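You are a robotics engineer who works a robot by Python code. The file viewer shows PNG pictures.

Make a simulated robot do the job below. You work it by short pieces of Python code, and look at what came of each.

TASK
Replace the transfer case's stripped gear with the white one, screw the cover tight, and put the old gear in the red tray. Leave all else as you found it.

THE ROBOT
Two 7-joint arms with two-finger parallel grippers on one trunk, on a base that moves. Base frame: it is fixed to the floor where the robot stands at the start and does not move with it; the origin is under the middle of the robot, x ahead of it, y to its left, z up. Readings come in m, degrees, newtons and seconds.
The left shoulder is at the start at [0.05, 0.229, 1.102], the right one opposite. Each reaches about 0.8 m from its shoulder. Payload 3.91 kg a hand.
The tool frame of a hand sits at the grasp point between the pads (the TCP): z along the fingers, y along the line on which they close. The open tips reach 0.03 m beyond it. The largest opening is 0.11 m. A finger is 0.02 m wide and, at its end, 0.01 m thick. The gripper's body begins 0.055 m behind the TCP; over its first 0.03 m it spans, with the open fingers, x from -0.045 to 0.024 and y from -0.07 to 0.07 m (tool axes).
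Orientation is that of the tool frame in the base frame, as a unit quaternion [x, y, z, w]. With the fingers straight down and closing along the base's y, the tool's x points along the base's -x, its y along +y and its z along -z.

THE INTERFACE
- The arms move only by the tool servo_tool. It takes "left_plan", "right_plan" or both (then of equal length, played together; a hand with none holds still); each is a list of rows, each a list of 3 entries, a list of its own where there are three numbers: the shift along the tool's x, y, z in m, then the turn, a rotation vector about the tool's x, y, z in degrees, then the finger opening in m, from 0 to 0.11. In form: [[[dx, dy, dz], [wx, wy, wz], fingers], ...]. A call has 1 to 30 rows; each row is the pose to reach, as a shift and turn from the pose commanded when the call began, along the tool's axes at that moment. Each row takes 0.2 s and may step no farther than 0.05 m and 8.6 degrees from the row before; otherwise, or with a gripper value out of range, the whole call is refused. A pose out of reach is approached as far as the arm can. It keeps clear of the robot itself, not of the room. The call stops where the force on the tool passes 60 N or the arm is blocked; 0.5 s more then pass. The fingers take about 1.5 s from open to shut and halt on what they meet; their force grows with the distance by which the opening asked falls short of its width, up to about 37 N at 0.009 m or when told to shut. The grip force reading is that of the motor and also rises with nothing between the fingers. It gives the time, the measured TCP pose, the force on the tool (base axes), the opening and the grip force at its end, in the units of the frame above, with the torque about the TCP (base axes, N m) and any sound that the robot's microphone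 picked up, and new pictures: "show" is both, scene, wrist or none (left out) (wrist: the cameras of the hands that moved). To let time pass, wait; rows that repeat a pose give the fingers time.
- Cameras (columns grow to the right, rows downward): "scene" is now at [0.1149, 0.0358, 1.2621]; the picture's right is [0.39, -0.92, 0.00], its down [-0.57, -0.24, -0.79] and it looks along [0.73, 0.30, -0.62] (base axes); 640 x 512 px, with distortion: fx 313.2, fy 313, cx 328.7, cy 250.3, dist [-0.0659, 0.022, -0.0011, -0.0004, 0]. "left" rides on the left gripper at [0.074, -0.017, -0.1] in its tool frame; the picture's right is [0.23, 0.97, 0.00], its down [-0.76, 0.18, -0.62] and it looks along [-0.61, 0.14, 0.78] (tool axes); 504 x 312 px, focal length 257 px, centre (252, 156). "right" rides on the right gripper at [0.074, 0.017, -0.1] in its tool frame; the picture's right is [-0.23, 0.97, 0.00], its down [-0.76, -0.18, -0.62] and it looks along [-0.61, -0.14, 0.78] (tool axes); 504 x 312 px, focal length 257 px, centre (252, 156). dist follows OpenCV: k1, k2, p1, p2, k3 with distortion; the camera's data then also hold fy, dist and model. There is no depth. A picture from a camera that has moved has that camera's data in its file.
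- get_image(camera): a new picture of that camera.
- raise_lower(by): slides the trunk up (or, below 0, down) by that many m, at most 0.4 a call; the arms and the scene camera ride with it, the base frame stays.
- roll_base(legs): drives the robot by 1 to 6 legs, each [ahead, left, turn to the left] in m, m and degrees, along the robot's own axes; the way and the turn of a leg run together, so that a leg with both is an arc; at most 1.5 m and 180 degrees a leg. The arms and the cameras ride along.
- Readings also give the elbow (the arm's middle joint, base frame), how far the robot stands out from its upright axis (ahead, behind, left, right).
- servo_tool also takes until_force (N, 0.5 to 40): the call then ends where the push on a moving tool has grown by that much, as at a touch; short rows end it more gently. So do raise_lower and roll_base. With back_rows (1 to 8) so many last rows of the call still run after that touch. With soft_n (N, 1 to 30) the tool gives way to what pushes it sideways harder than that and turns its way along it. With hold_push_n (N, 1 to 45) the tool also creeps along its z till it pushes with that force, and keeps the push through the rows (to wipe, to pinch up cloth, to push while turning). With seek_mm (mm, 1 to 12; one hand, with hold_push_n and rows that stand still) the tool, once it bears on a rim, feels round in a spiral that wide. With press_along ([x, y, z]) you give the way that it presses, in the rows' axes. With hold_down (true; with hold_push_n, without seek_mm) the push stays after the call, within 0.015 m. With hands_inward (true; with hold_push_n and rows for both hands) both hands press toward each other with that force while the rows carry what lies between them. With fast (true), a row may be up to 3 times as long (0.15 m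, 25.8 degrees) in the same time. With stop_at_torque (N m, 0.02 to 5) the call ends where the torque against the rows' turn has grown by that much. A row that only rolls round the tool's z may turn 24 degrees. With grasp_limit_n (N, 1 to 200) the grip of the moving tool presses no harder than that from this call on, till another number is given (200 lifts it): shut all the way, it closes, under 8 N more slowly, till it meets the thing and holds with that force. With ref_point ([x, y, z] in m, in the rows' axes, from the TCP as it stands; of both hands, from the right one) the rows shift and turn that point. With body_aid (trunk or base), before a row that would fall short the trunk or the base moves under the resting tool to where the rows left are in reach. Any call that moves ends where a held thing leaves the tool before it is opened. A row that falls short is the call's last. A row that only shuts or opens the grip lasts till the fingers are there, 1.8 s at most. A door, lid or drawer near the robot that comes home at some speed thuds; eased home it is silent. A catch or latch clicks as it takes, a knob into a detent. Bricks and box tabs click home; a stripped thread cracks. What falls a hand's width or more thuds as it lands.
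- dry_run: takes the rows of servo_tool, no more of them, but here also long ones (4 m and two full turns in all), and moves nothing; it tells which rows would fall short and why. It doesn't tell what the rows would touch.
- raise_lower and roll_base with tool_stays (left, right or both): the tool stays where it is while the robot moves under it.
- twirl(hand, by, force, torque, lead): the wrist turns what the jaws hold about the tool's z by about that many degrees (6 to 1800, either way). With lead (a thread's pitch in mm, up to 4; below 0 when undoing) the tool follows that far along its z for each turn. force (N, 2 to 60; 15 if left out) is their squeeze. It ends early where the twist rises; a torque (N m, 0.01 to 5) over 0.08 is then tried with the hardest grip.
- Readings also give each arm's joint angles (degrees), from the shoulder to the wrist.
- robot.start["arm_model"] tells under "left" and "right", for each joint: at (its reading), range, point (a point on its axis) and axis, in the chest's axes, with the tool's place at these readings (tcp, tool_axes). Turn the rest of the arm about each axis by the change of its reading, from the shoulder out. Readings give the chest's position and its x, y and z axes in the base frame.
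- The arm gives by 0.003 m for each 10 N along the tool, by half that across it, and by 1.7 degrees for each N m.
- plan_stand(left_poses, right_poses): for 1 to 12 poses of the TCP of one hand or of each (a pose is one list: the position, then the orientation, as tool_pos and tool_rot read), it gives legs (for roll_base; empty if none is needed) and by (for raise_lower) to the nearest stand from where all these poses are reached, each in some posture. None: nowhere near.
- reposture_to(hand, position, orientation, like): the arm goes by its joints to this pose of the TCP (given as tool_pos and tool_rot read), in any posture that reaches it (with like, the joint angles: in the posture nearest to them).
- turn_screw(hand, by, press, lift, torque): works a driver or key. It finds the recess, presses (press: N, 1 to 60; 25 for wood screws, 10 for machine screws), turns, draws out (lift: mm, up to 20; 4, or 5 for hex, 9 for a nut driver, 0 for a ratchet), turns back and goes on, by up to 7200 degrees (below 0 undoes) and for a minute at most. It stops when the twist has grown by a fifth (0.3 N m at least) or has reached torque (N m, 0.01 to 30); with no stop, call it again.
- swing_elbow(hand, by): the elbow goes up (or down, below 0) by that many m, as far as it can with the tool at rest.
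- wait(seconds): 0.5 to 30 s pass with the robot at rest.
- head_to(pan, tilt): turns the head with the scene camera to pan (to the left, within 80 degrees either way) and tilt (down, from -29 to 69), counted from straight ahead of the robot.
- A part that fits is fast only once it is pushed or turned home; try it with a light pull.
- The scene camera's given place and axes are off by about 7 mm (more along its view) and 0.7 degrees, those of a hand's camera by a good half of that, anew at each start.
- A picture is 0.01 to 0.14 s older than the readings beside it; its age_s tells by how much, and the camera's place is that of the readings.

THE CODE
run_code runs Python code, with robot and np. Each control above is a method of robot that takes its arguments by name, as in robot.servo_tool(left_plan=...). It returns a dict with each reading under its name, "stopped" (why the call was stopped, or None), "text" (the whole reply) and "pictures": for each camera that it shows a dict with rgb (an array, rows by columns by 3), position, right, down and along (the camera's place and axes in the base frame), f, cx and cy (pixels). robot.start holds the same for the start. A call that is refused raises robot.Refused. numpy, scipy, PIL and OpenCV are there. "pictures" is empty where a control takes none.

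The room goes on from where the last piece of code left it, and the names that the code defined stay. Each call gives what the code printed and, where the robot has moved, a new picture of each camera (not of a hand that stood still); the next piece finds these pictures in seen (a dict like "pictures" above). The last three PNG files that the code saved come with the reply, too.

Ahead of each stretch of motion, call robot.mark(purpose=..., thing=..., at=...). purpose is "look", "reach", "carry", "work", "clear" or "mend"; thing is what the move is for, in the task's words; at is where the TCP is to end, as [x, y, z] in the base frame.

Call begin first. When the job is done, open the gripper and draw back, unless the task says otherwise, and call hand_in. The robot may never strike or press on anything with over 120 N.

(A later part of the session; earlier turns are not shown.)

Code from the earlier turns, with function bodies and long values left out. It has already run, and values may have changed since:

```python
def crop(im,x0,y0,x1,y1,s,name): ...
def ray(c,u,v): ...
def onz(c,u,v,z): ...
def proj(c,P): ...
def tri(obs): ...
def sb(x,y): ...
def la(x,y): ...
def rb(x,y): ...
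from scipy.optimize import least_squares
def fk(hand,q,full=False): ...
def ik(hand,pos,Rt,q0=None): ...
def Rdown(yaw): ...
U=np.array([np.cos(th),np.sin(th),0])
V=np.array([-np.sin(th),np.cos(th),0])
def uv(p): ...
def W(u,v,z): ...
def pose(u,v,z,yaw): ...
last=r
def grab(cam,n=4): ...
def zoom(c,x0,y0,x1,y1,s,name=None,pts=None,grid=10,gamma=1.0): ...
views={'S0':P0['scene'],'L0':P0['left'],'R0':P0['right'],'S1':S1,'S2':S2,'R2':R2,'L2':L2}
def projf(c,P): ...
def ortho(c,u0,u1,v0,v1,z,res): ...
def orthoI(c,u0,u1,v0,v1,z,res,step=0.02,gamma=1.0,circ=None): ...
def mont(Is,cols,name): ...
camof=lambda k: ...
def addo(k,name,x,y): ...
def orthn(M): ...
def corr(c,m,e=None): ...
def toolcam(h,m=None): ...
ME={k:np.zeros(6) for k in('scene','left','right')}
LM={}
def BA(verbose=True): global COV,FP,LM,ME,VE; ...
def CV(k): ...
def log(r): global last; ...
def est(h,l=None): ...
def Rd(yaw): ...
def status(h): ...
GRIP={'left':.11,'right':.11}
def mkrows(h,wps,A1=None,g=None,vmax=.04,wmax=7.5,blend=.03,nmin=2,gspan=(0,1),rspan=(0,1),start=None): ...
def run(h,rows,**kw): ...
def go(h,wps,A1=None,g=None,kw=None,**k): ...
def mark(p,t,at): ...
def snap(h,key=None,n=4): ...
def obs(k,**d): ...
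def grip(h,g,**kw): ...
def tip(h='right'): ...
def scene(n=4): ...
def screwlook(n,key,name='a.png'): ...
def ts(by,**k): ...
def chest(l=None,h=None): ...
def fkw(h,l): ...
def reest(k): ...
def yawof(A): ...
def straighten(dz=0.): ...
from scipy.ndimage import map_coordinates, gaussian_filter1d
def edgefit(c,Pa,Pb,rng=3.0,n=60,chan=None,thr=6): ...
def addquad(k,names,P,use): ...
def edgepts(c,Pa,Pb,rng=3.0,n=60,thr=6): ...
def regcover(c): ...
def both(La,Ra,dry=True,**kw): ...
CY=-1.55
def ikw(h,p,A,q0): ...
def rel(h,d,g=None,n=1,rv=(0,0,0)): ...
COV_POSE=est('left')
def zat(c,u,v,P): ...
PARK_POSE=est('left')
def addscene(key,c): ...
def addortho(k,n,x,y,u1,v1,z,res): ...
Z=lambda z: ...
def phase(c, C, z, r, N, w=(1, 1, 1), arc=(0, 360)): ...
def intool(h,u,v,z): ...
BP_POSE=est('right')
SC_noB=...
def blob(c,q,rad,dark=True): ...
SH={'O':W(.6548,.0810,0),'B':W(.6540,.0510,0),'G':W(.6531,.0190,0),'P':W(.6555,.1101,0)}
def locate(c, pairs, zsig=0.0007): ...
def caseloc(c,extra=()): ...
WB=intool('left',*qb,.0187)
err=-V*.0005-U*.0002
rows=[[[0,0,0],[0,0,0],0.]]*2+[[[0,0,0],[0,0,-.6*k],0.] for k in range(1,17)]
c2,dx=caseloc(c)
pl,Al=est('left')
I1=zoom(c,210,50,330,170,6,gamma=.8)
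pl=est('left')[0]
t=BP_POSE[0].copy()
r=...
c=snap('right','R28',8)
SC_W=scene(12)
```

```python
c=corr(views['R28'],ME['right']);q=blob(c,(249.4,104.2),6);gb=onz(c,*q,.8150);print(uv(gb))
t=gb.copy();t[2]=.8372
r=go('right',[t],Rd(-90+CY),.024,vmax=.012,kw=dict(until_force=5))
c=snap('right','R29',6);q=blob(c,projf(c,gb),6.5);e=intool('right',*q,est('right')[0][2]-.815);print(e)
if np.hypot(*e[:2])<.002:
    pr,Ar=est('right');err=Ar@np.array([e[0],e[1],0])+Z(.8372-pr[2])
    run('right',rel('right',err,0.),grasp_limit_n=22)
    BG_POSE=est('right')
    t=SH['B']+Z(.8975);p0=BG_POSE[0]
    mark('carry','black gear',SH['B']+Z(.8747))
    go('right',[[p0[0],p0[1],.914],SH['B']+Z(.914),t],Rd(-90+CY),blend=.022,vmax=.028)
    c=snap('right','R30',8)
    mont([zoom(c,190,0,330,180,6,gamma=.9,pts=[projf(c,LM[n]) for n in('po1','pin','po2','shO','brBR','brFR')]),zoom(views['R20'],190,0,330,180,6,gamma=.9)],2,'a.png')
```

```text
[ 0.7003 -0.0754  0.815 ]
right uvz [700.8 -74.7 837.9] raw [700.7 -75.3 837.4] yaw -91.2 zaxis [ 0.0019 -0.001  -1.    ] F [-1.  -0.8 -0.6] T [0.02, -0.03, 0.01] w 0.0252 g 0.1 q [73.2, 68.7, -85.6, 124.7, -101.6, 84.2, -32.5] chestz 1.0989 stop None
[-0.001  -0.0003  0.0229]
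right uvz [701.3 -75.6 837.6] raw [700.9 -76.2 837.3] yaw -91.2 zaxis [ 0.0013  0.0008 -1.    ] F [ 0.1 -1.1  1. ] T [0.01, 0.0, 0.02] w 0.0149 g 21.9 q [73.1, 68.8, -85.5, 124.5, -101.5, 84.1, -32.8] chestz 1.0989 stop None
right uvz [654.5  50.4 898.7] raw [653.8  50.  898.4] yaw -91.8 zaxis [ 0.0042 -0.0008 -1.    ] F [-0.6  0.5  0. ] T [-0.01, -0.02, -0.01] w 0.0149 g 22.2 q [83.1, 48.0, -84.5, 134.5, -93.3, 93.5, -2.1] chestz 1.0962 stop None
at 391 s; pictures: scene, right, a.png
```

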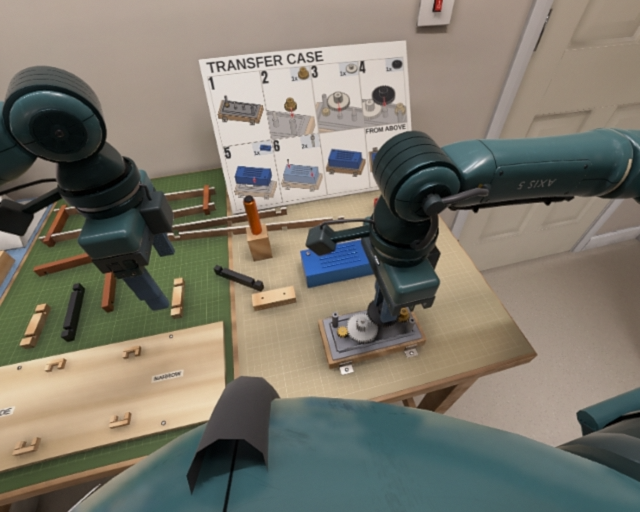

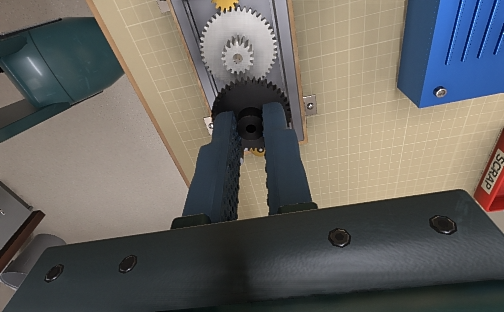

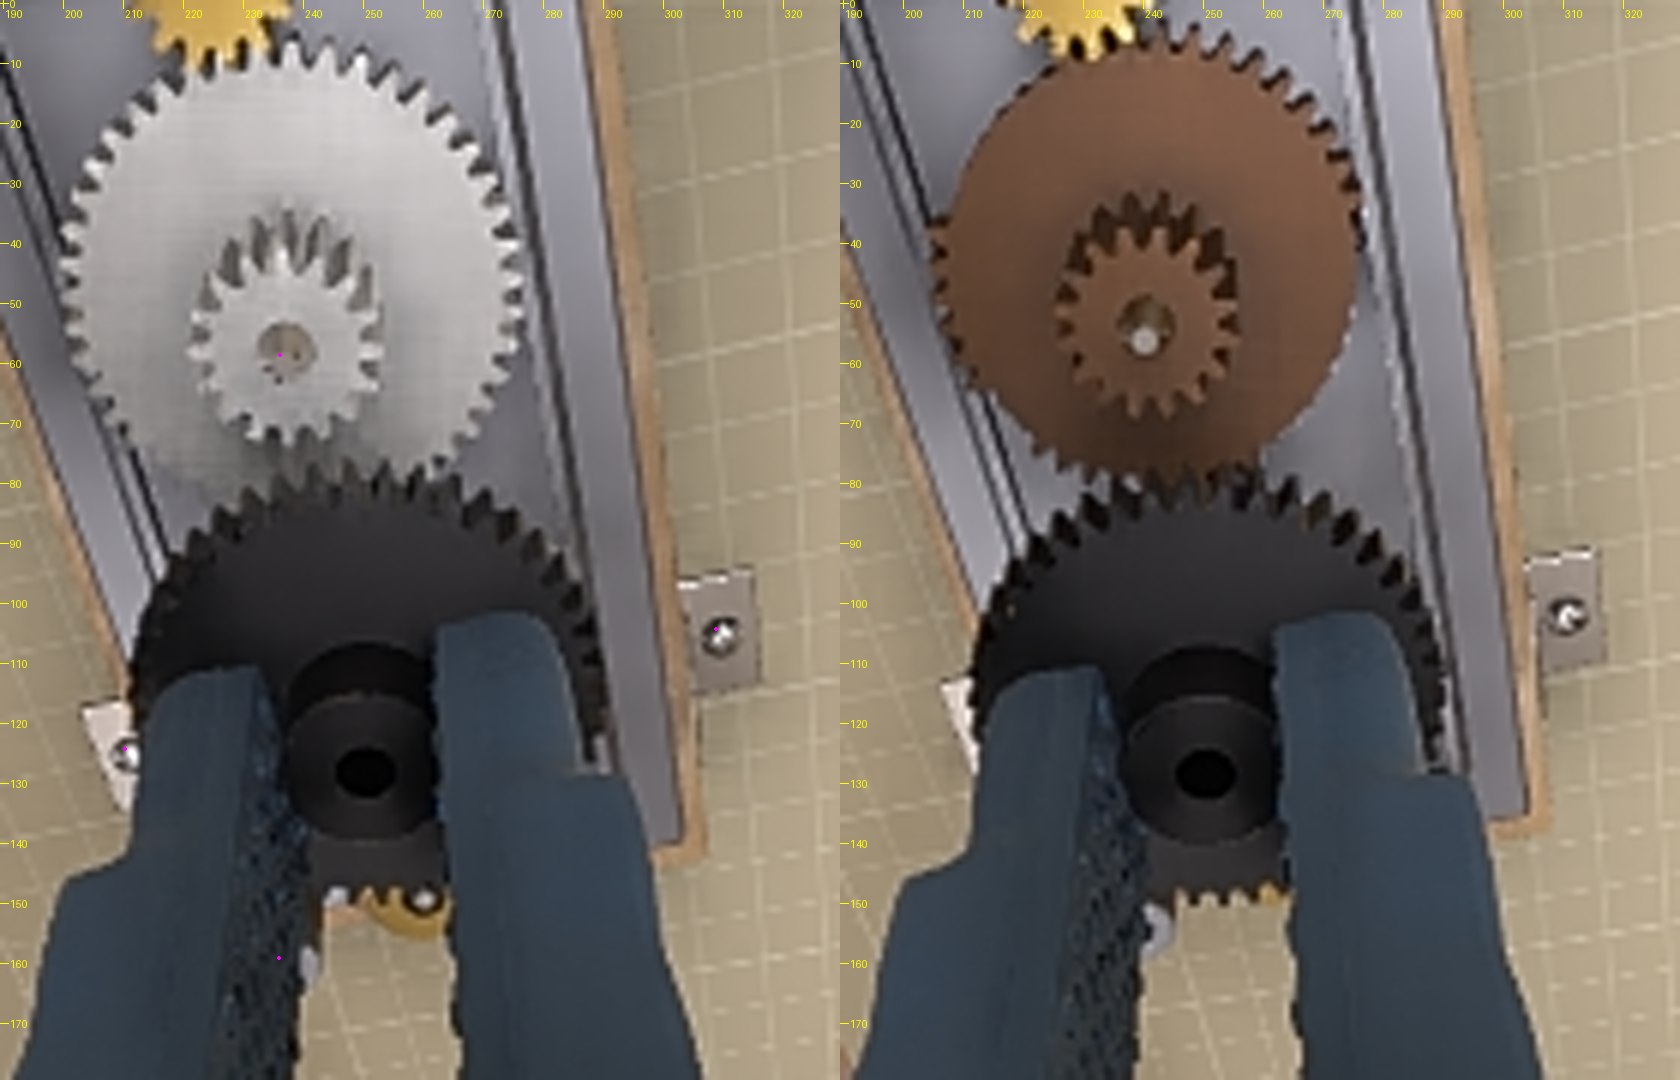

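```python
c=corr(views['R30'],ME['right'])
c2,dx=locate(c,[(LM['shO'],(237.2,60.0)),(LM['shG'],(260.3,149.3)),(LM['brBR'],(309.6,105.5)),(LM['brFR'],(210.8,125.3))])
qb=blob(c,(250.5,128.3),6.5);BB=intool('right',*qb,.0224);print(qb,BB)
pr,Ar=est('right');bot=pr+dx+Ar@(BB+[0,0,.015]);print('bottom',uv(bot));err=SH['B']-bot;err[2]=0;print(uv(err))
print('Ws',phase(c2,SH['O'],.8487,.008,16),'Wb',phase(c2,SH['O'],.8345,.022,44,arc=(-30,70)),'B',phase(c2,pr+dx+Ar@(BB+[0,0,.01]),(pr+dx)[2]-.032,.0217,44,arc=(40,140)))
rows=[[[float(x) for x in Ar.T@(err+Z(-.003))],[0,0,0],0.]]+[[[float(x) for x in Ar.T@(err+Z(-.003-.0013*k))],[0,0,0],0.] for k in range(1,18)]
r=run('right',rows,until_force=3);print(r['text'].split('head pan, tilt')[1])
c=snap('right','R31',6)
zoom(c,190,0,330,180,6,'a.png',gamma=.8,pts=[projf(c,LM[n]) for n in('pin','shG','shO','brBR','brFR')])
```

```text
shift uvz mm [-0.43  0.63 -0.96] res [-0.05  0.26 -0.06 -0.38  0.1  -0.11  0.04  0.07]
[250.9157 128.2534] [0.0004 0.0003 0.0224]
bottom [0.6545 0.0513 0.8604]
[-0.0005 -0.0003  0.    ]
Ws (8.41, 64.9) Wb (7.56, 104.7) B (4.9, 6.1)
right uvz [653.1  51.  875.8] raw [652.7  50.7 875.6] yaw -91.7 zaxis [ 0.0018 -0.0018 -1.    ] F [ 0.4 -0.5  0.4] T [0.01, -0.02, 0.01] w 0.0149 g 21.6 q [80.2, 47.9, -86.7, 134.3, -97.6, 91.8, -2.3] chestz 1.0962 stop stopped in row 18 (right hand): the force on the tool changed by as much as was asked; the commanded pose now lies on the row's line, as far along as the tool got
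: [-15.0, 48.1]
stopped in row 18 (right hand): the force on the tool changed by as much as was asked; the commanded pose now lies on the row's line, as far along as the tool got
at 395 s; pictures: scene, right, a.png
```

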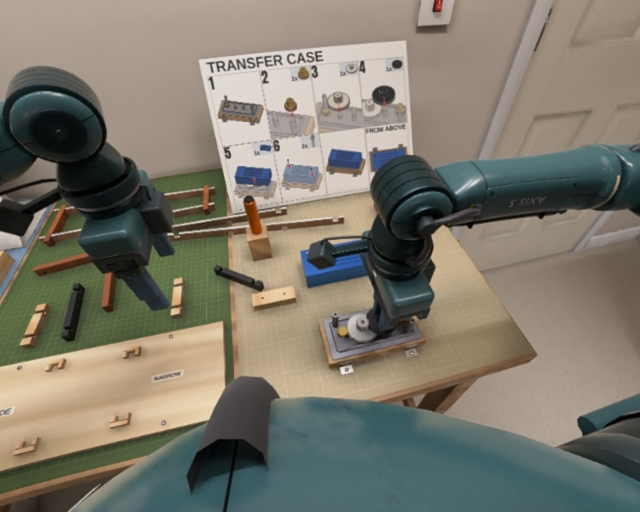

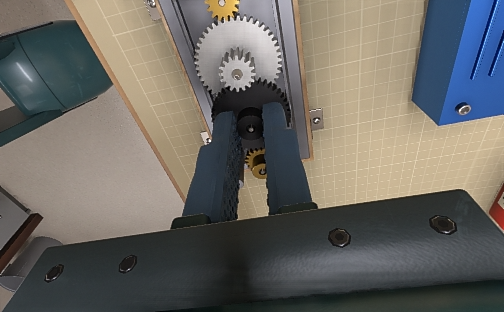

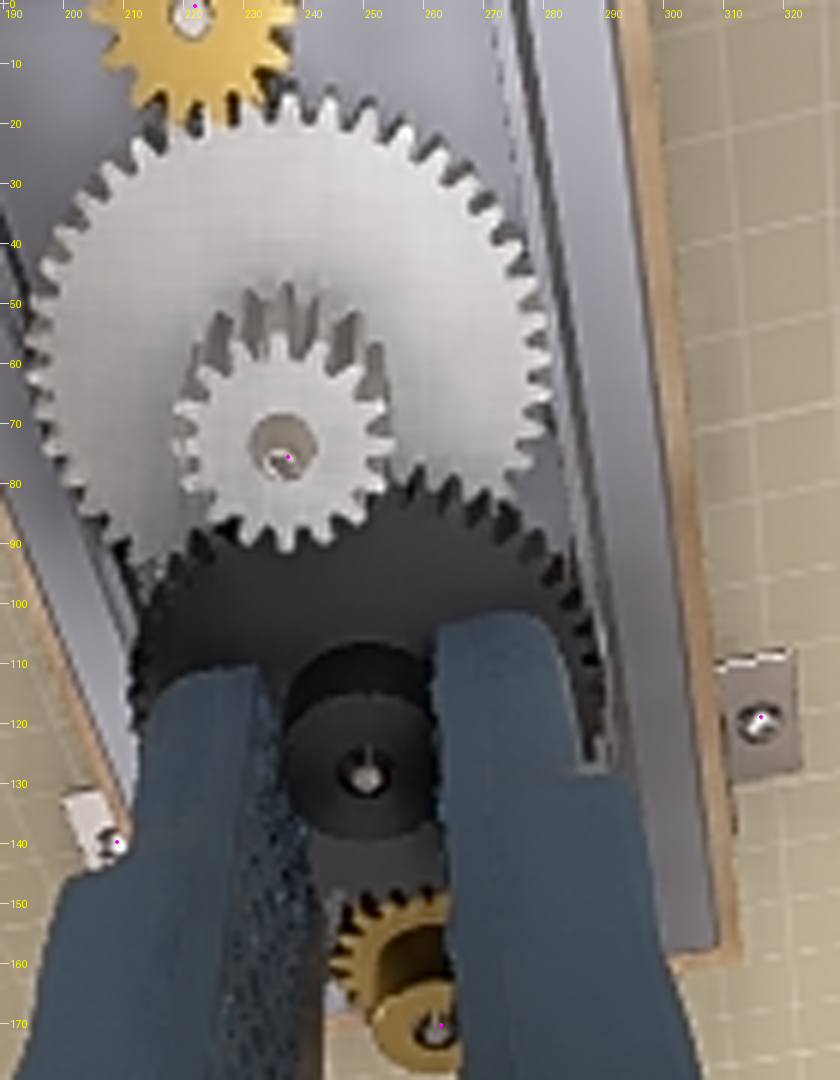

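```python
RW=W(.72,-.19,.97)
mark('clear','black gear',RW)
grip('right',.028)
snap('right','R32',8)
pr=est('right')[0]
go('right',[pr+Z(.04)],vmax=.02)
snap('right','R33',8)
mont([zoom(views[k],190,0,310,185,5,gamma=.75) for k in('R18','R32')],2,'a.png')
mont([zoom(views[k],190,0,310,160,6,gamma=.75) for k in('R17','R33')],2,'b.png')
```

```text
right uvz [653.1  51.  875.9] raw [652.7  50.7 875.6] yaw -91.7 zaxis [ 0.0018 -0.0018 -1.    ] F [-0.7  0.5  0.1] T [0.01, 0.0, 0.02] w 0.0278 g 0.0 q [80.2, 47.9, -86.7, 134.3, -97.6, 91.8, -2.3] chestz 1.0962 stop None
right uvz [654.1  50.8 916.1] raw [654.6  50.4 914.3] yaw -91.7 zaxis [ 0.0058 -0.0018 -1.    ] F [ 0.4 -0.8 -0.2] T [0.02, 0.0, 0.0] w 0.0278 g 0.1 q [84.7, 47.7, -82.1, 134.6, -90.1, 95.4, -1.7] chestz 1.0962 stop None
at 397 s; pictures: scene, right, a.png, b.png
```

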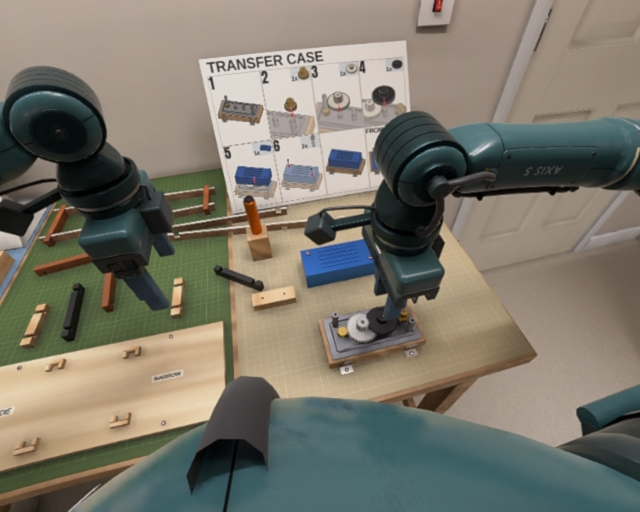

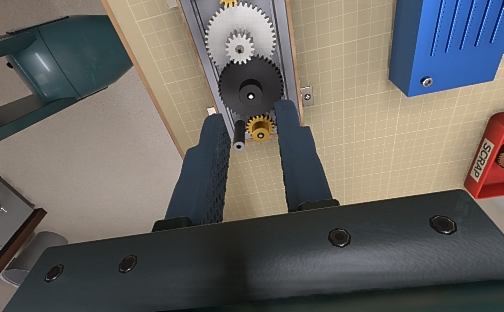

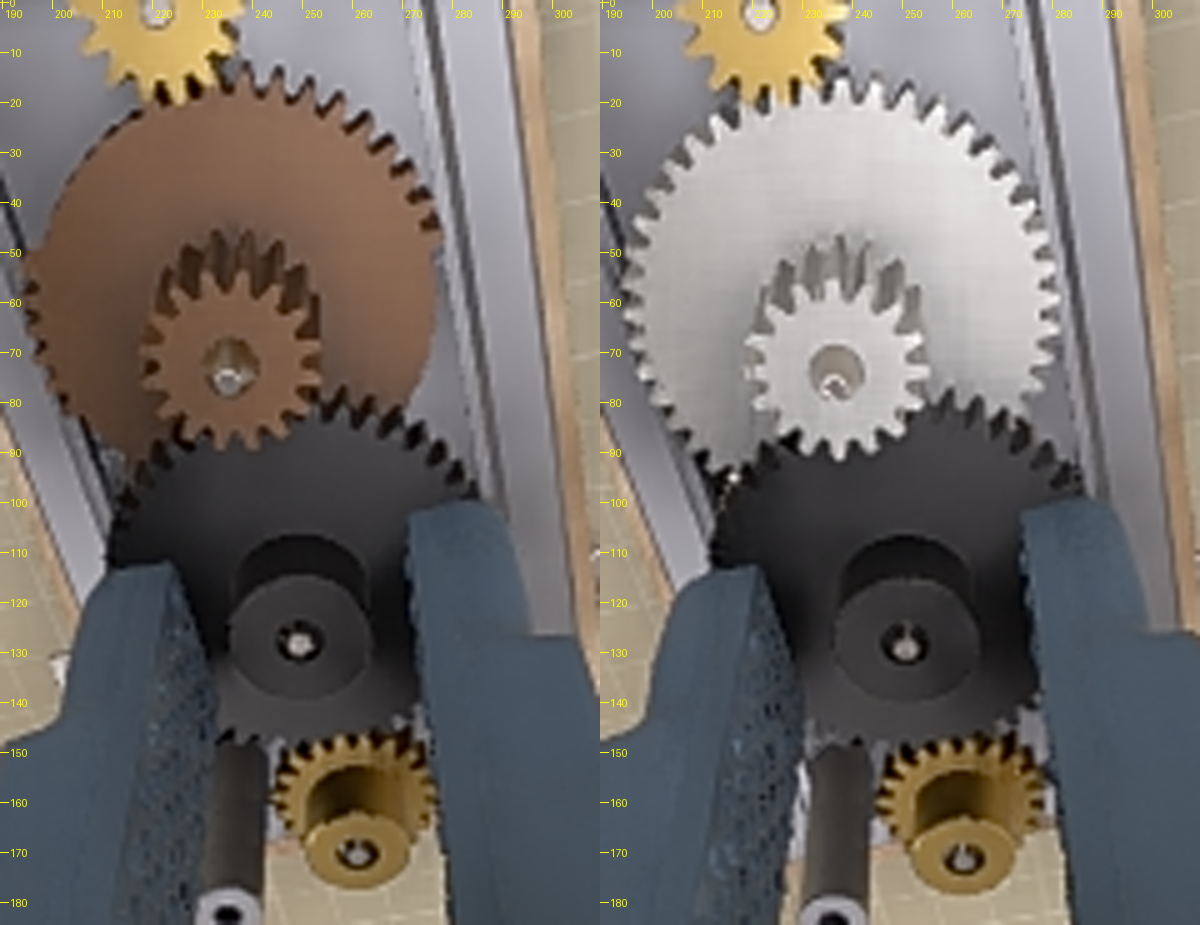

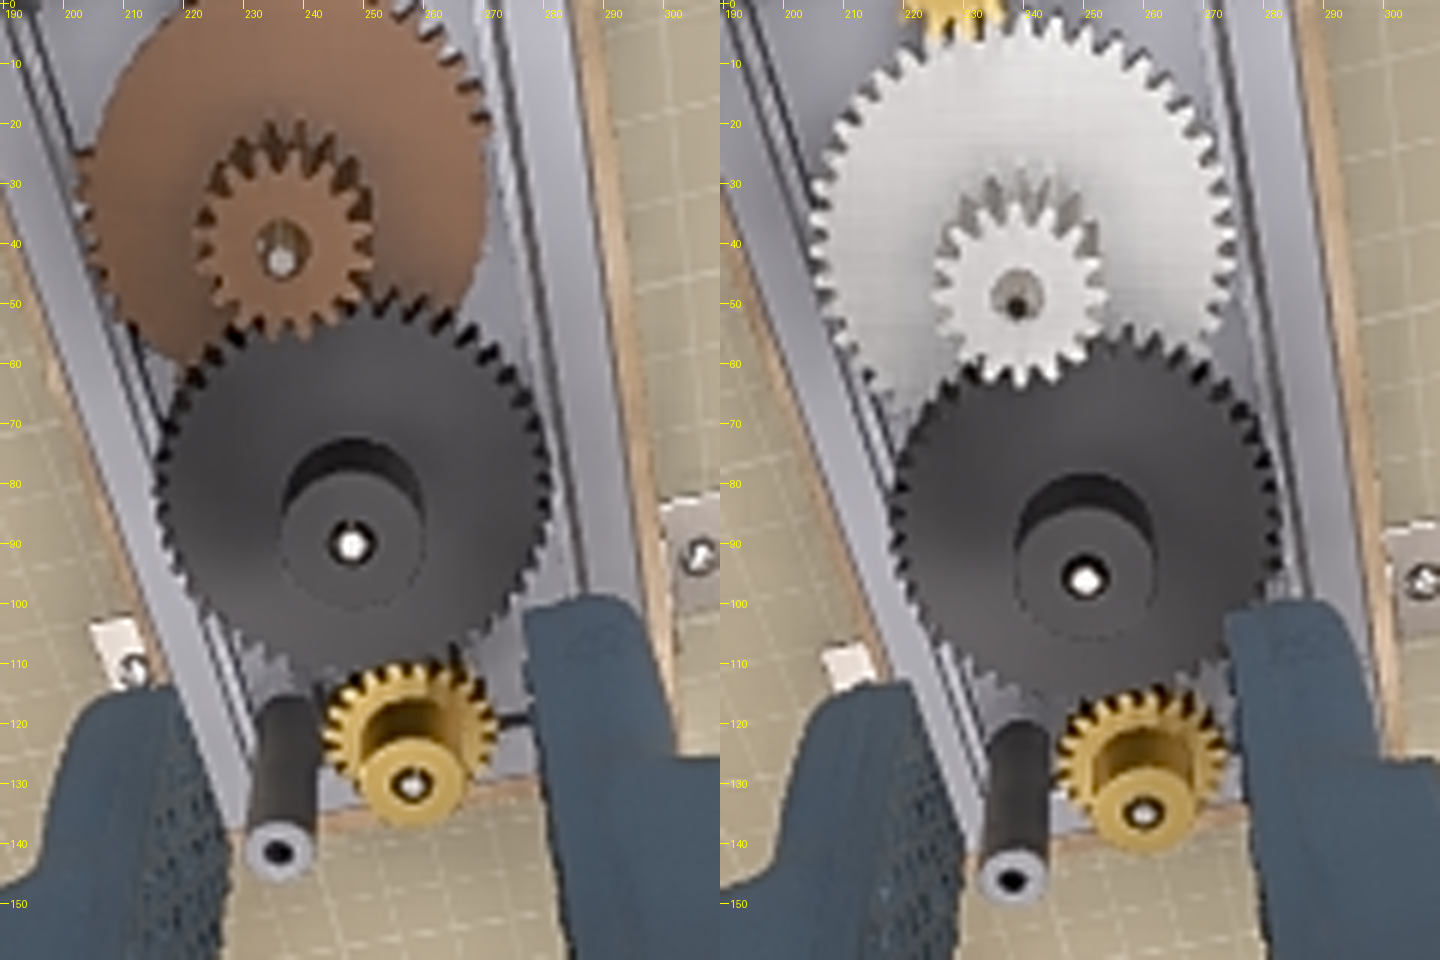

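```python
t=PARK_POSE[0]
mark('reach','cover',t)
r=both(dict(wps=[t+Z(.075),t+Z(.035)],A1=Rd(-90+CY),blend=.03),dict(wps=[RW],A1=Rd(-45),g=.045))
def fitcover(c,x0,z):
    # centre (u,v) and yaw of the cover's top face from its edges
    Lh,Wh=.0630,.0292;x=np.array(x0,float)
    def corners(x):
        a=np.radians(x[2]);eu=np.cos(a)*U+np.sin(a)*V;ev=-np.sin(a)*U+np.cos(a)*V;C=W(x[0],x[1],z)
        return [C+eu*Wh+ev*Lh,C+eu*Wh-ev*Lh,C-eu*Wh-ev*Lh,C-eu*Wh+ev*Lh]
    for it,rng in enumerate((5,3)):
        P=corners(x);E=[np.array([onz(c,*q,z) for q in edgepts2(c,P[i],P[(i+1)%4],rng)]).reshape(-1,3) for i in range(4)]
        def f(x):
            P=corners(x);r=[]
            for i in range(4):
                d=(P[(i+1)%4]-P[i])[:2];nn=np.array([-d[1],d[0]])/np.linalg.norm(d);r.append((E[i]-P[i])[:,:2]@nn*1000)
            return np.concatenate(r)
        s=least_squares(f,x,x_scale=[1e-3,1e-3,1],loss='cauchy',f_scale=.3);x=s.x
    k=np.cumsum([0]+[len(e) for e in E]);print('cover',np.round(x*[1000,1000,1],2),[(len(E[i]),round(float(np.median(s.fun[k[i]:k[i+1]])),2)) for i in range(4) if len(E[i])]);return x
def edgepts2(c,Pa,Pb,rng=3.0,n=60,thr=5):
    im=c['rgb'].astype(np.float32);H,Wd=im.shape[:2];pts=[]
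    for t in np.linspace(.04,.96,n):
        q=projf(c,Pa+(Pb-Pa)*t);q2=projf(c,Pa+(Pb-Pa)*(t+.01));d=(q2-q)/np.linalg.norm(q2-q);nn=np.array([-d[1],d[0]])
        if not(4<q[0]<Wd-5 and 4<q[1]<H-5):continue
        s=np.arange(-rng,rng+.01,.1);xy=q+s[:,None]*nn
        pr=np.array([map_coordinates(im[...,k],[xy[:,1],xy[:,0]],order=1) for k in range(3)])
        if (pr[2]-pr[0]).max()<40:continue
        g=np.linalg.norm(gaussian_filter1d(pr,5,axis=1,order=1,mode='nearest'),axis=0)*10;i=g.argmax()
        if 3<i<len(s)-4 and g[i]>thr:pts.append(xy[i])
    return pts
if r:
    c=snap('left','L18',6);x=fitcover(c,[.795,.074,CY],.8345)
    fitcover(corr(views['L5'],ME['left']),[.654,.0655,CY],.8578);print(uv(views['L5']['tool'][0]))
    fitcover(corr(views['L8'],ME['left']),[.795,.074,CY],.8345);print(uv(views['L8']['tool'][0]))
    orthoI(c,.75,.84,0,.15,.8345,.00012,.005).save('a.png')
```

```text
12 every row is in reach
left uvz [795.4  74.  877.5] raw [795.9  74.3 877.2] yaw -91.2 zaxis [ 0.0033  0.0026 -1.    ] F [ 0.4 -0.6 -0.4] T [-0.02, 0.05, 0.01] w 0.0796 g 0.1 q [84.4, -9.6, -87.7, 64.7, 83.4, -90.7, -17.0] chestz 1.0963 stop None
right uvz [ 719.6 -190.6  968.2] raw [ 719.5 -189.6  968.6] yaw -45.0 zaxis [-0.002   0.0027 -1.    ] F [ 0.8 -0.7  0.6] T [0.02, 0.02, -0.01] w 0.045 g 0.1 q [86.5, 80.7, -74.2, 113.0, -85.4, 101.5, -102.3] chestz 1.0963 stop None
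cover [795.55  75.01  -1.9 ] [(60, -0.19), (60, -0.09), (57, -0.57), (17, -0.57)]
cover [654.42  65.21  -1.9 ] [(58, -0.05), (34, -0.09), (44, -0.02)]
[0.654  0.0651 0.8649]
cover [795.81  74.01  -1.81] [(58, -0.18), (44, -0.2), (44, -0.0)]
[0.795  0.074  0.8415]
at 400 s; pictures: scene, right, left, a.png
```

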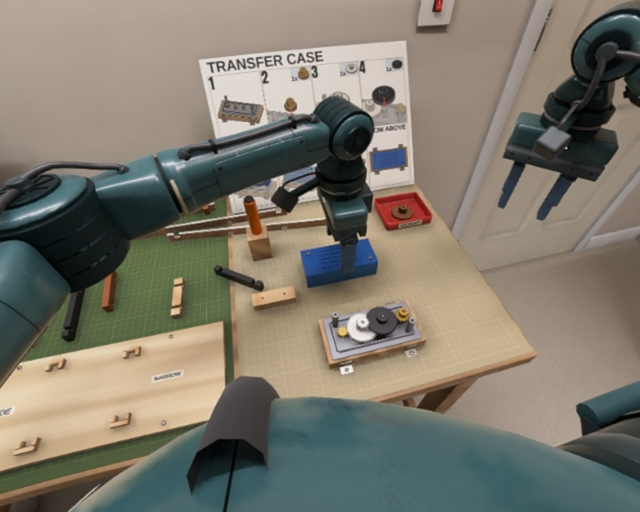

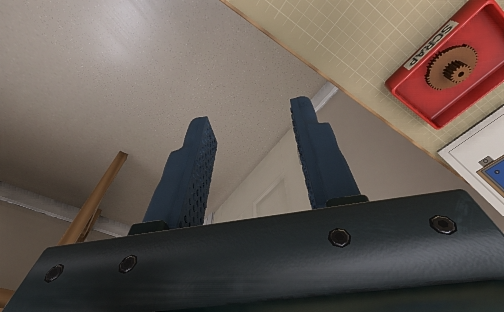

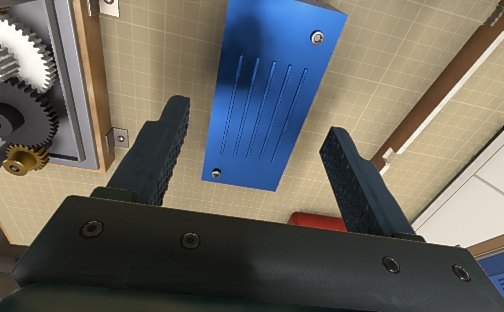

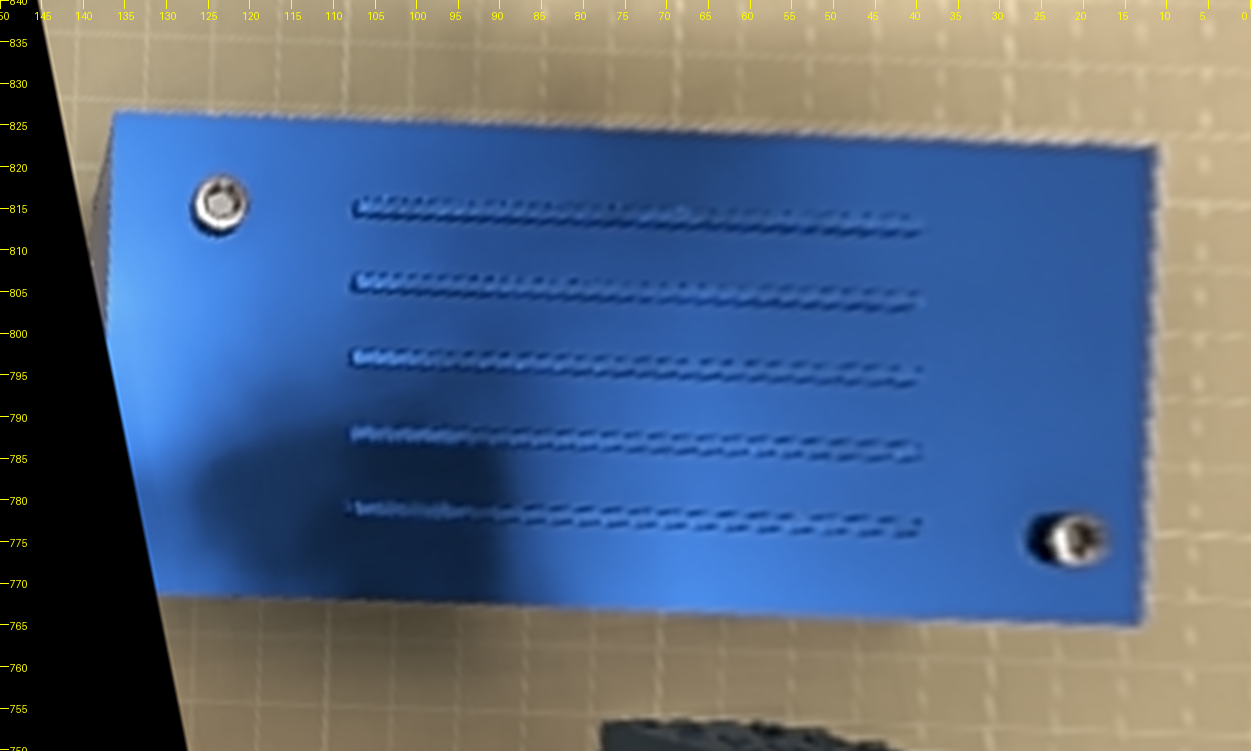

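```python
go('left',[W(.7952,.0746,.8415)],Rd(-91.65),.068,vmax=.015)
grip('left',0.,grasp_limit_n=25)
c=snap('left','L19',6);x=fitcover(c,[.795,.074,CY],.8345);pl,Al=est('left');print('cover in tool',Al.T@(W(x[0],x[1],.8345)-pl))
if .055<last['left_width']<.06:
    t=np.array([COV_POSE[0][0],COV_POSE[0][1],0])
    mark('carry','cover',COV_POSE[0])
    go('left',[[pl[0],pl[1],.92],t+Z(.92),t+Z(.903)],Rd(-91.65),blend=.016,vmax=.022)
    c=snap('left','L20',6)
    if np.linalg.norm((est('left')[0]-t)[:2])<.0025:
        go('left',[t+Z(.8767)],Rd(-91.65),vmax=.006,kw=dict(until_force=3))
        c=snap('left','L21',8)
        mont([zoom(views[k],170,0,400,70,6,gamma=.8) for k in('L5','L6','L21')],1,'a.png')
        s=scene(8);zoom(s,300,270,440,385,8,'b.png')
```

```text
left uvz [794.7  75.1 842.3] raw [796.   75.1 843.4] yaw -92.1 zaxis [-0.0038 -0.0019 -1.    ] F [ 0.7 -0.2  1.2] T [-0.01, 0.02, -0.01] w 0.0673 g 0.0 q [80.7, -9.5, -89.5, 63.9, 81.1, -87.8, -18.5] chestz 1.0963 stop None
left uvz [795.   75.2 842.5] raw [796.   75.1 843.5] yaw -92.1 zaxis [-0.0033 -0.0034 -1.    ] F [-0.2 -1.1  1.1] T [0.09, 0.1, 0.01] w 0.0576 g 21.8 q [80.7, -9.4, -89.5, 64.0, 81.1, -87.7, -18.5] chestz 1.0963 stop None
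cover [795.2   74.23  -2.18] [(58, -0.06), (37, -0.42), (47, -0.0)]
cover in tool [-0.001   0.0002  0.008 ]
left uvz [654.1  65.1 902. ] raw [654.6  64.  901.2] yaw -91.5 zaxis [-0.002  -0.0027 -1.    ] F [-0.1  0.3 -2.2] T [0.0, 0.01, -0.03] w 0.0575 g 22.1 q [85.2, -8.5, -86.7, 93.5, 85.6, -94.1, 10.2] chestz 1.0964 stop None
left uvz [653.9  65.6 876.8] raw [653.4  65.4 876.7] yaw -91.6 zaxis [ 0.0012  0.0066 -1.    ] F [ 0.   0.5 -1.1] T [-0.01, 0.03, 0.0] w 0.0575 g 21.9 q [83.0, -8.6, -89.4, 93.1, 83.2, -92.4, 10.0] chestz 1.0964 stop None
at 408 s; pictures: scene, left, a.png, b.png
```

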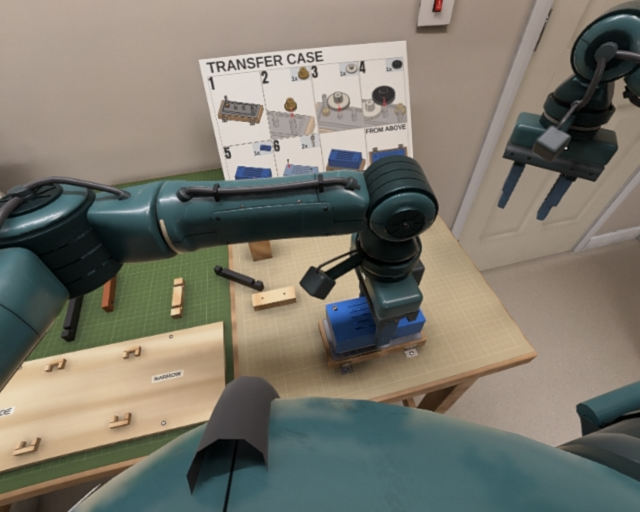

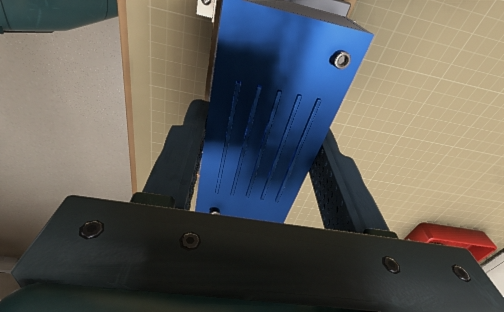

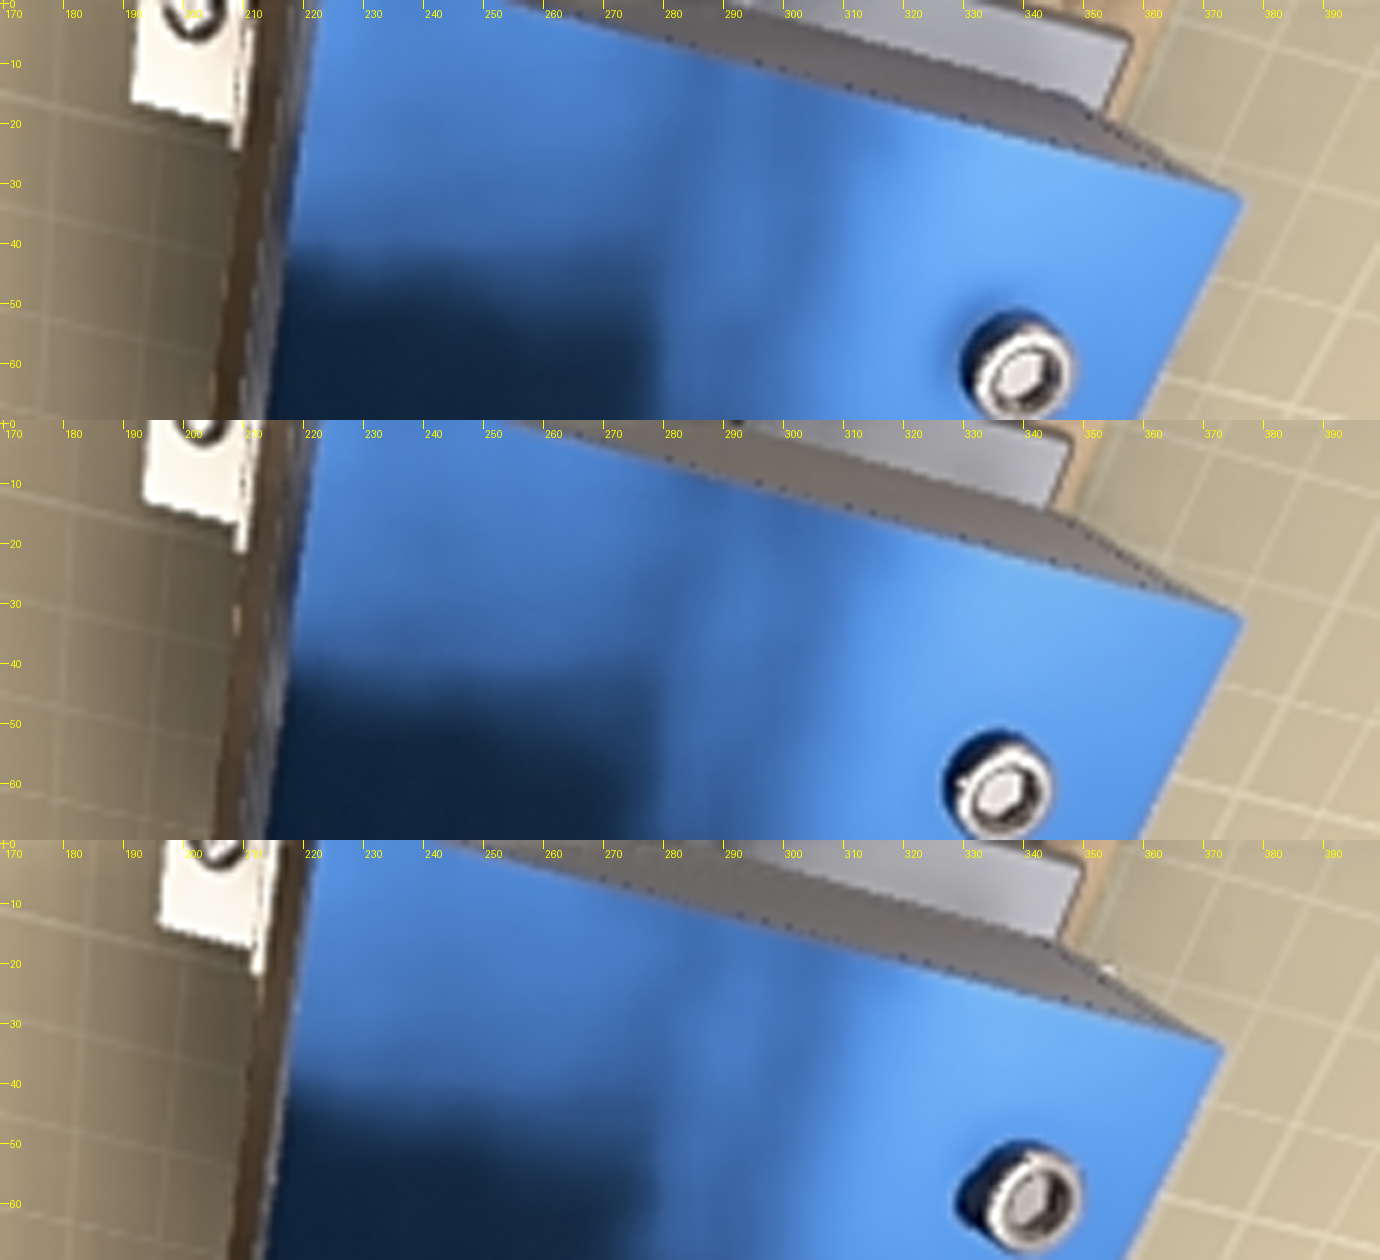

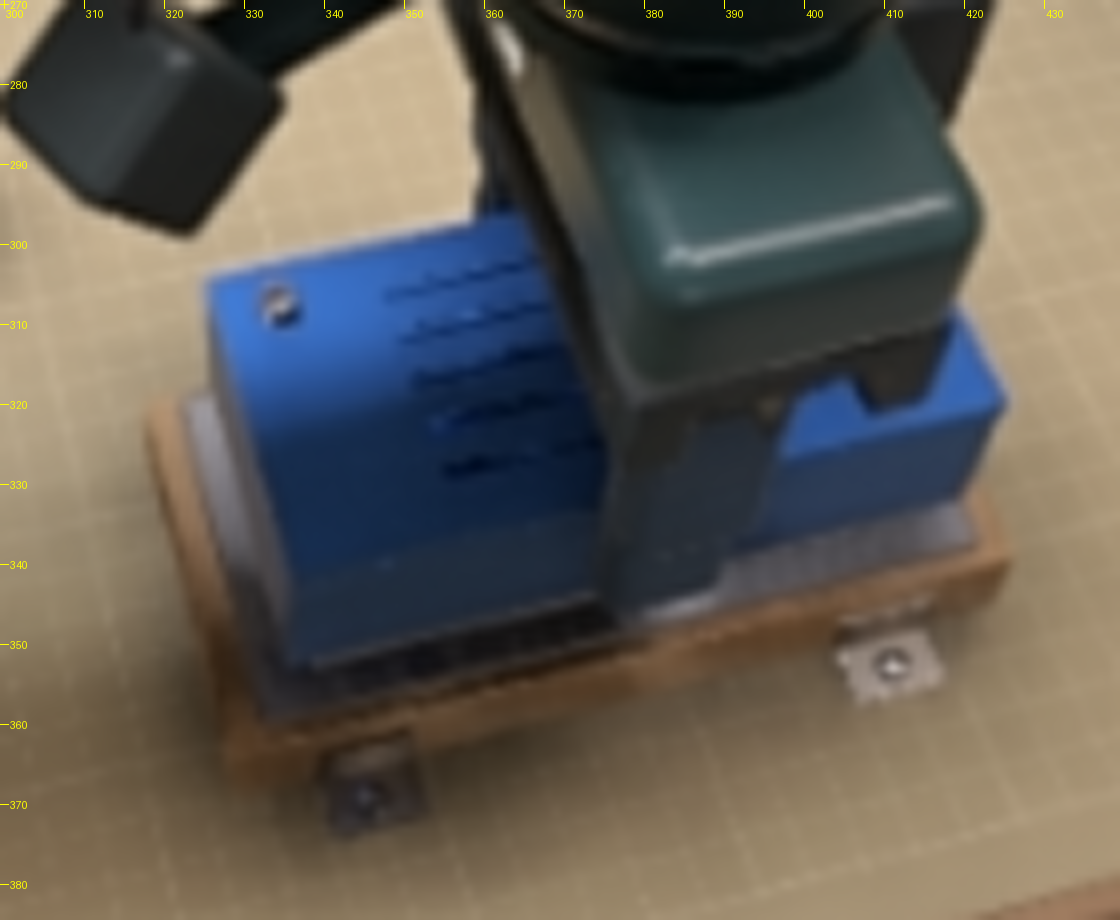

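```python
from scipy.ndimage import gaussian_filter,binary_erosion
def matprep(c):
    im=c['rgb'].astype(np.float32);r_,g_,b_=im[...,0],im[...,1],im[...,2]
    m=(r_>70)&(g_/(r_+1)>.84)&(g_/(r_+1)<.97)&(b_/(r_+1)>.58)&(b_/(r_+1)<.82)
    m=binary_erosion(m,iterations=4);lg=np.log(im.mean(2)+5)
    return gaussian_filter(lg,1.0)-gaussian_filter(lg,2.5),m
def matalign(c,ref,zt=.8003):
    hr,mr=matprep(ref);hc,mc=matprep(c);ys,xs=np.nonzero(mr)
    d=(np.outer((xs-ref['cx'])/ref['f'],ref['right'])+np.outer((ys-ref['cy'])/ref['f'],ref['down'])+ref['along']);P=ref['position']+d*((zt-ref['position'][2])/d[:,2])[:,None]
    k=(np.linalg.norm(P-ref['position'],axis=1)<.27)&(P@U>.575)&(P@V>-.16)&(d[:,2]<0);q=np.round(projf(c,P)).astype(int)
    k&=(q[:,0]>3)&(q[:,0]<500)&(q[:,1]>3)&(q[:,1]<308);k[k]=mc[q[k,1],q[k,0]];P=P[k];val=hr[ys[k],xs[k]]
    def f(x):
        q=projf(corr(c,np.zeros(6),x),P);return np.r_[(map_coordinates(hc,[q[:,1],q[:,0]],order=1,mode='nearest')-val)/.03,x[:3]/.003,x[3:]/.0008]
    best=min((least_squares(f,np.r_[a*U+b*V,0,0,0],x_scale=1e-3,diff_step=None) for a in(-.001,.001) for b in(-.001,.001)),key=lambda s:s.cost)
    q=projf(corr(c,np.zeros(6),best.x),P);cc=np.corrcoef(map_coordinates(hc,[q[:,1],q[:,0]],order=1,mode='nearest'),val)[0,1]
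    print('mat n',len(P),'cc %.2f'%cc,'shift',np.round(uv(best.x[:3])*1000,2),'rot',np.round(np.degrees(uv(best.x[3:])),2));return best.x
REF=corr(views['L5'],ME['left'])
def coverpose(k,dz):
    c=corr(views[k],ME['left']);x=matalign(c,REF) if k!='L5' else np.zeros(6);c=corr(c,np.zeros(6),x)
    tcm=toolcam('left');Ac=np.array([c['right'],c['down'],c['along']]).T;At=np.array([tcm['right'],tcm['down'],tcm['along']]).T
    A=Ac@At.T;p=c['position']-A@tcm['position']
    # cover in the tool frame, by way of a level stand-in tool
    A0=Rd(-90);p0=W(.654,.065,.8578+dz);B=A0@At;cv=dict(c);cv.update(position=p0+A0@tcm['position'],right=B[:,0],down=B[:,1],along=B[:,2])
    y=fitcover(cv,[.654,.065,0],.8578);a=np.radians(y[2]);eu=np.cos(a)*U+np.sin(a)*V;ev=-np.sin(a)*U+np.cos(a)*V;C=W(y[0],y[1],.8578)
    tips=[p+A@A0.T@(C+s*(.018*eu+.051*ev)+Z(-.016)-p0) for s in(1,-1)]
    print(k,'tcp',np.round(uv(p)*1000,2),'yaw %.2f'%yawof(A),'z',np.round(uv(A[:,2]),4),'tips',[np.round(uv(t)*1000,2) for t in tips]);return p,A,tips
_,A5,T5=coverpose('L5',.007);coverpose('L6',.007);coverpose('L20',.008);coverpose('L21',.008)
mont([zoom(views[k],195,195,235,225,10,gamma=.6) for k in('L5','L6','L20','L21')]+[zoom(views[k],320,45,360,75,10,gamma=.8) for k in('L5','L6','L20','L21')],4,'a.png')
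```

```text
cover [654.67  64.97  -0.25] [(58, -0.04), (34, -0.09), (44, -0.0)]
L5 tcp [653.78  65.26 864.81] yaw -91.62 z [-0.0016  0.0012 -1.    ] tips [array([674.07, 115.62, 841.84]), array([634.76,  14.85, 841.78])]
mat n 29853 cc 0.89 shift [-0.21 -0.04 -0.27] rot [ 0.04  0.06 -0.05]
cover [654.67  64.96  -0.25] [(58, -0.03), (33, -0.09), (44, -0.0)]
L6 tcp [654.44  65.74 876.48] yaw -91.63 z [ 0.0005  0.0003 -1.    ] tips [array([674.77, 116.07, 853.51]), array([635.45,  15.3 , 853.46])]
mat n 26805 cc 0.84 shift [ 0.04 -0.1  -0.46] rot [-0.02  0.04 -0.03]
cover [654.37  63.99  -0.19] [(58, -0.04), (35, -0.28), (48, -0.0)]
L20 tcp [653.87  64.96 901.55] yaw -91.53 z [-0.0043 -0.0033 -1.    ] tips [array([673.63, 114.29, 877.3 ]), array([634.59,  13.42, 877.8 ])]
mat n 30409 cc 0.88 shift [-0.33  0.1   0.07] rot [0.02 0.11 0.11]
cover [654.36  64.01  -0.2 ] [(58, -0.02), (35, -0.14), (48, -0.01)]
L21 tcp [653.39  65.57 876.99] yaw -91.52 z [-0.0009  0.0048 -1.    ] tips [array([673.23, 115.11, 853.21]), array([634.18,  14.24, 852.76])]
at 408 s; pictures: a.png
```

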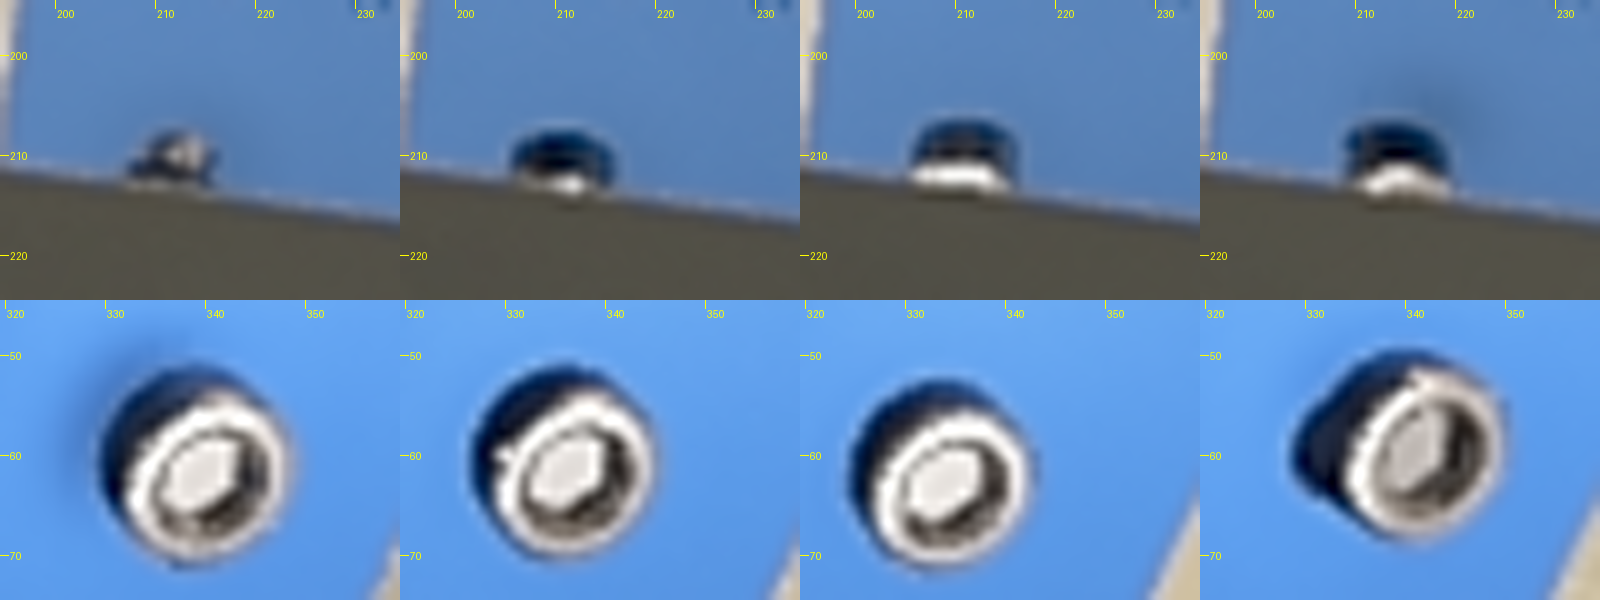

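```python
def toolA(h): return est(h)[1]
def rowsw(h,ds,g=None,rvs=None):
    A=toolA(h);g=GRIP[h] if g is None else g
    return [[[float(x) for x in A.T@np.array(d)],[0,0,0] if rvs is None else [float(x) for x in A.T@np.array(rvs[i])],float(g)] for i,d in enumerate(ds)]
d=U*.0015+V*.001
mark('mend','cover',est('left')[0]+d+Z(.004))
run('left',rowsw('left',[Z(.002),Z(.004),Z(.004)+d]))
snap('left','L22',8);p22,A22,T22=coverpose('L22',.008)
mont([zoom(views[k],195,195,235,225,10,gamma=.6) for k in('L6','L20','L21','L22')]+[zoom(views[k],320,45,360,75,10,gamma=.8) for k in('L6','L20','L21','L22')],4,'a.png')
```

```text
left uvz [654.6  66.  880.3] raw [655.   65.2 880.7] yaw -91.5 zaxis [-0.0005  0.0063 -1.    ] F [-0.5  0.4 -1.2] T [-0.02, 0.02, -0.01] w 0.0575 g 22.2 q [83.3, -8.5, -89.0, 93.1, 83.6, -92.7, 9.9] chestz 1.0964 stop None
mat n 29768 cc 0.87 shift [-0.38  0.23  0.14] rot [0.09 0.07 0.02]
cover [654.34  64.01  -0.19] [(58, -0.04), (35, -0.08), (47, -0.0)]
L22 tcp [654.15  66.09 880.5 ] yaw -91.60 z [-0.0007  0.0049 -1.    ] tips [array([674.02, 115.62, 856.73]), array([634.86,  14.79, 856.27])]
at 409 s; pictures: scene, left, a.png
```

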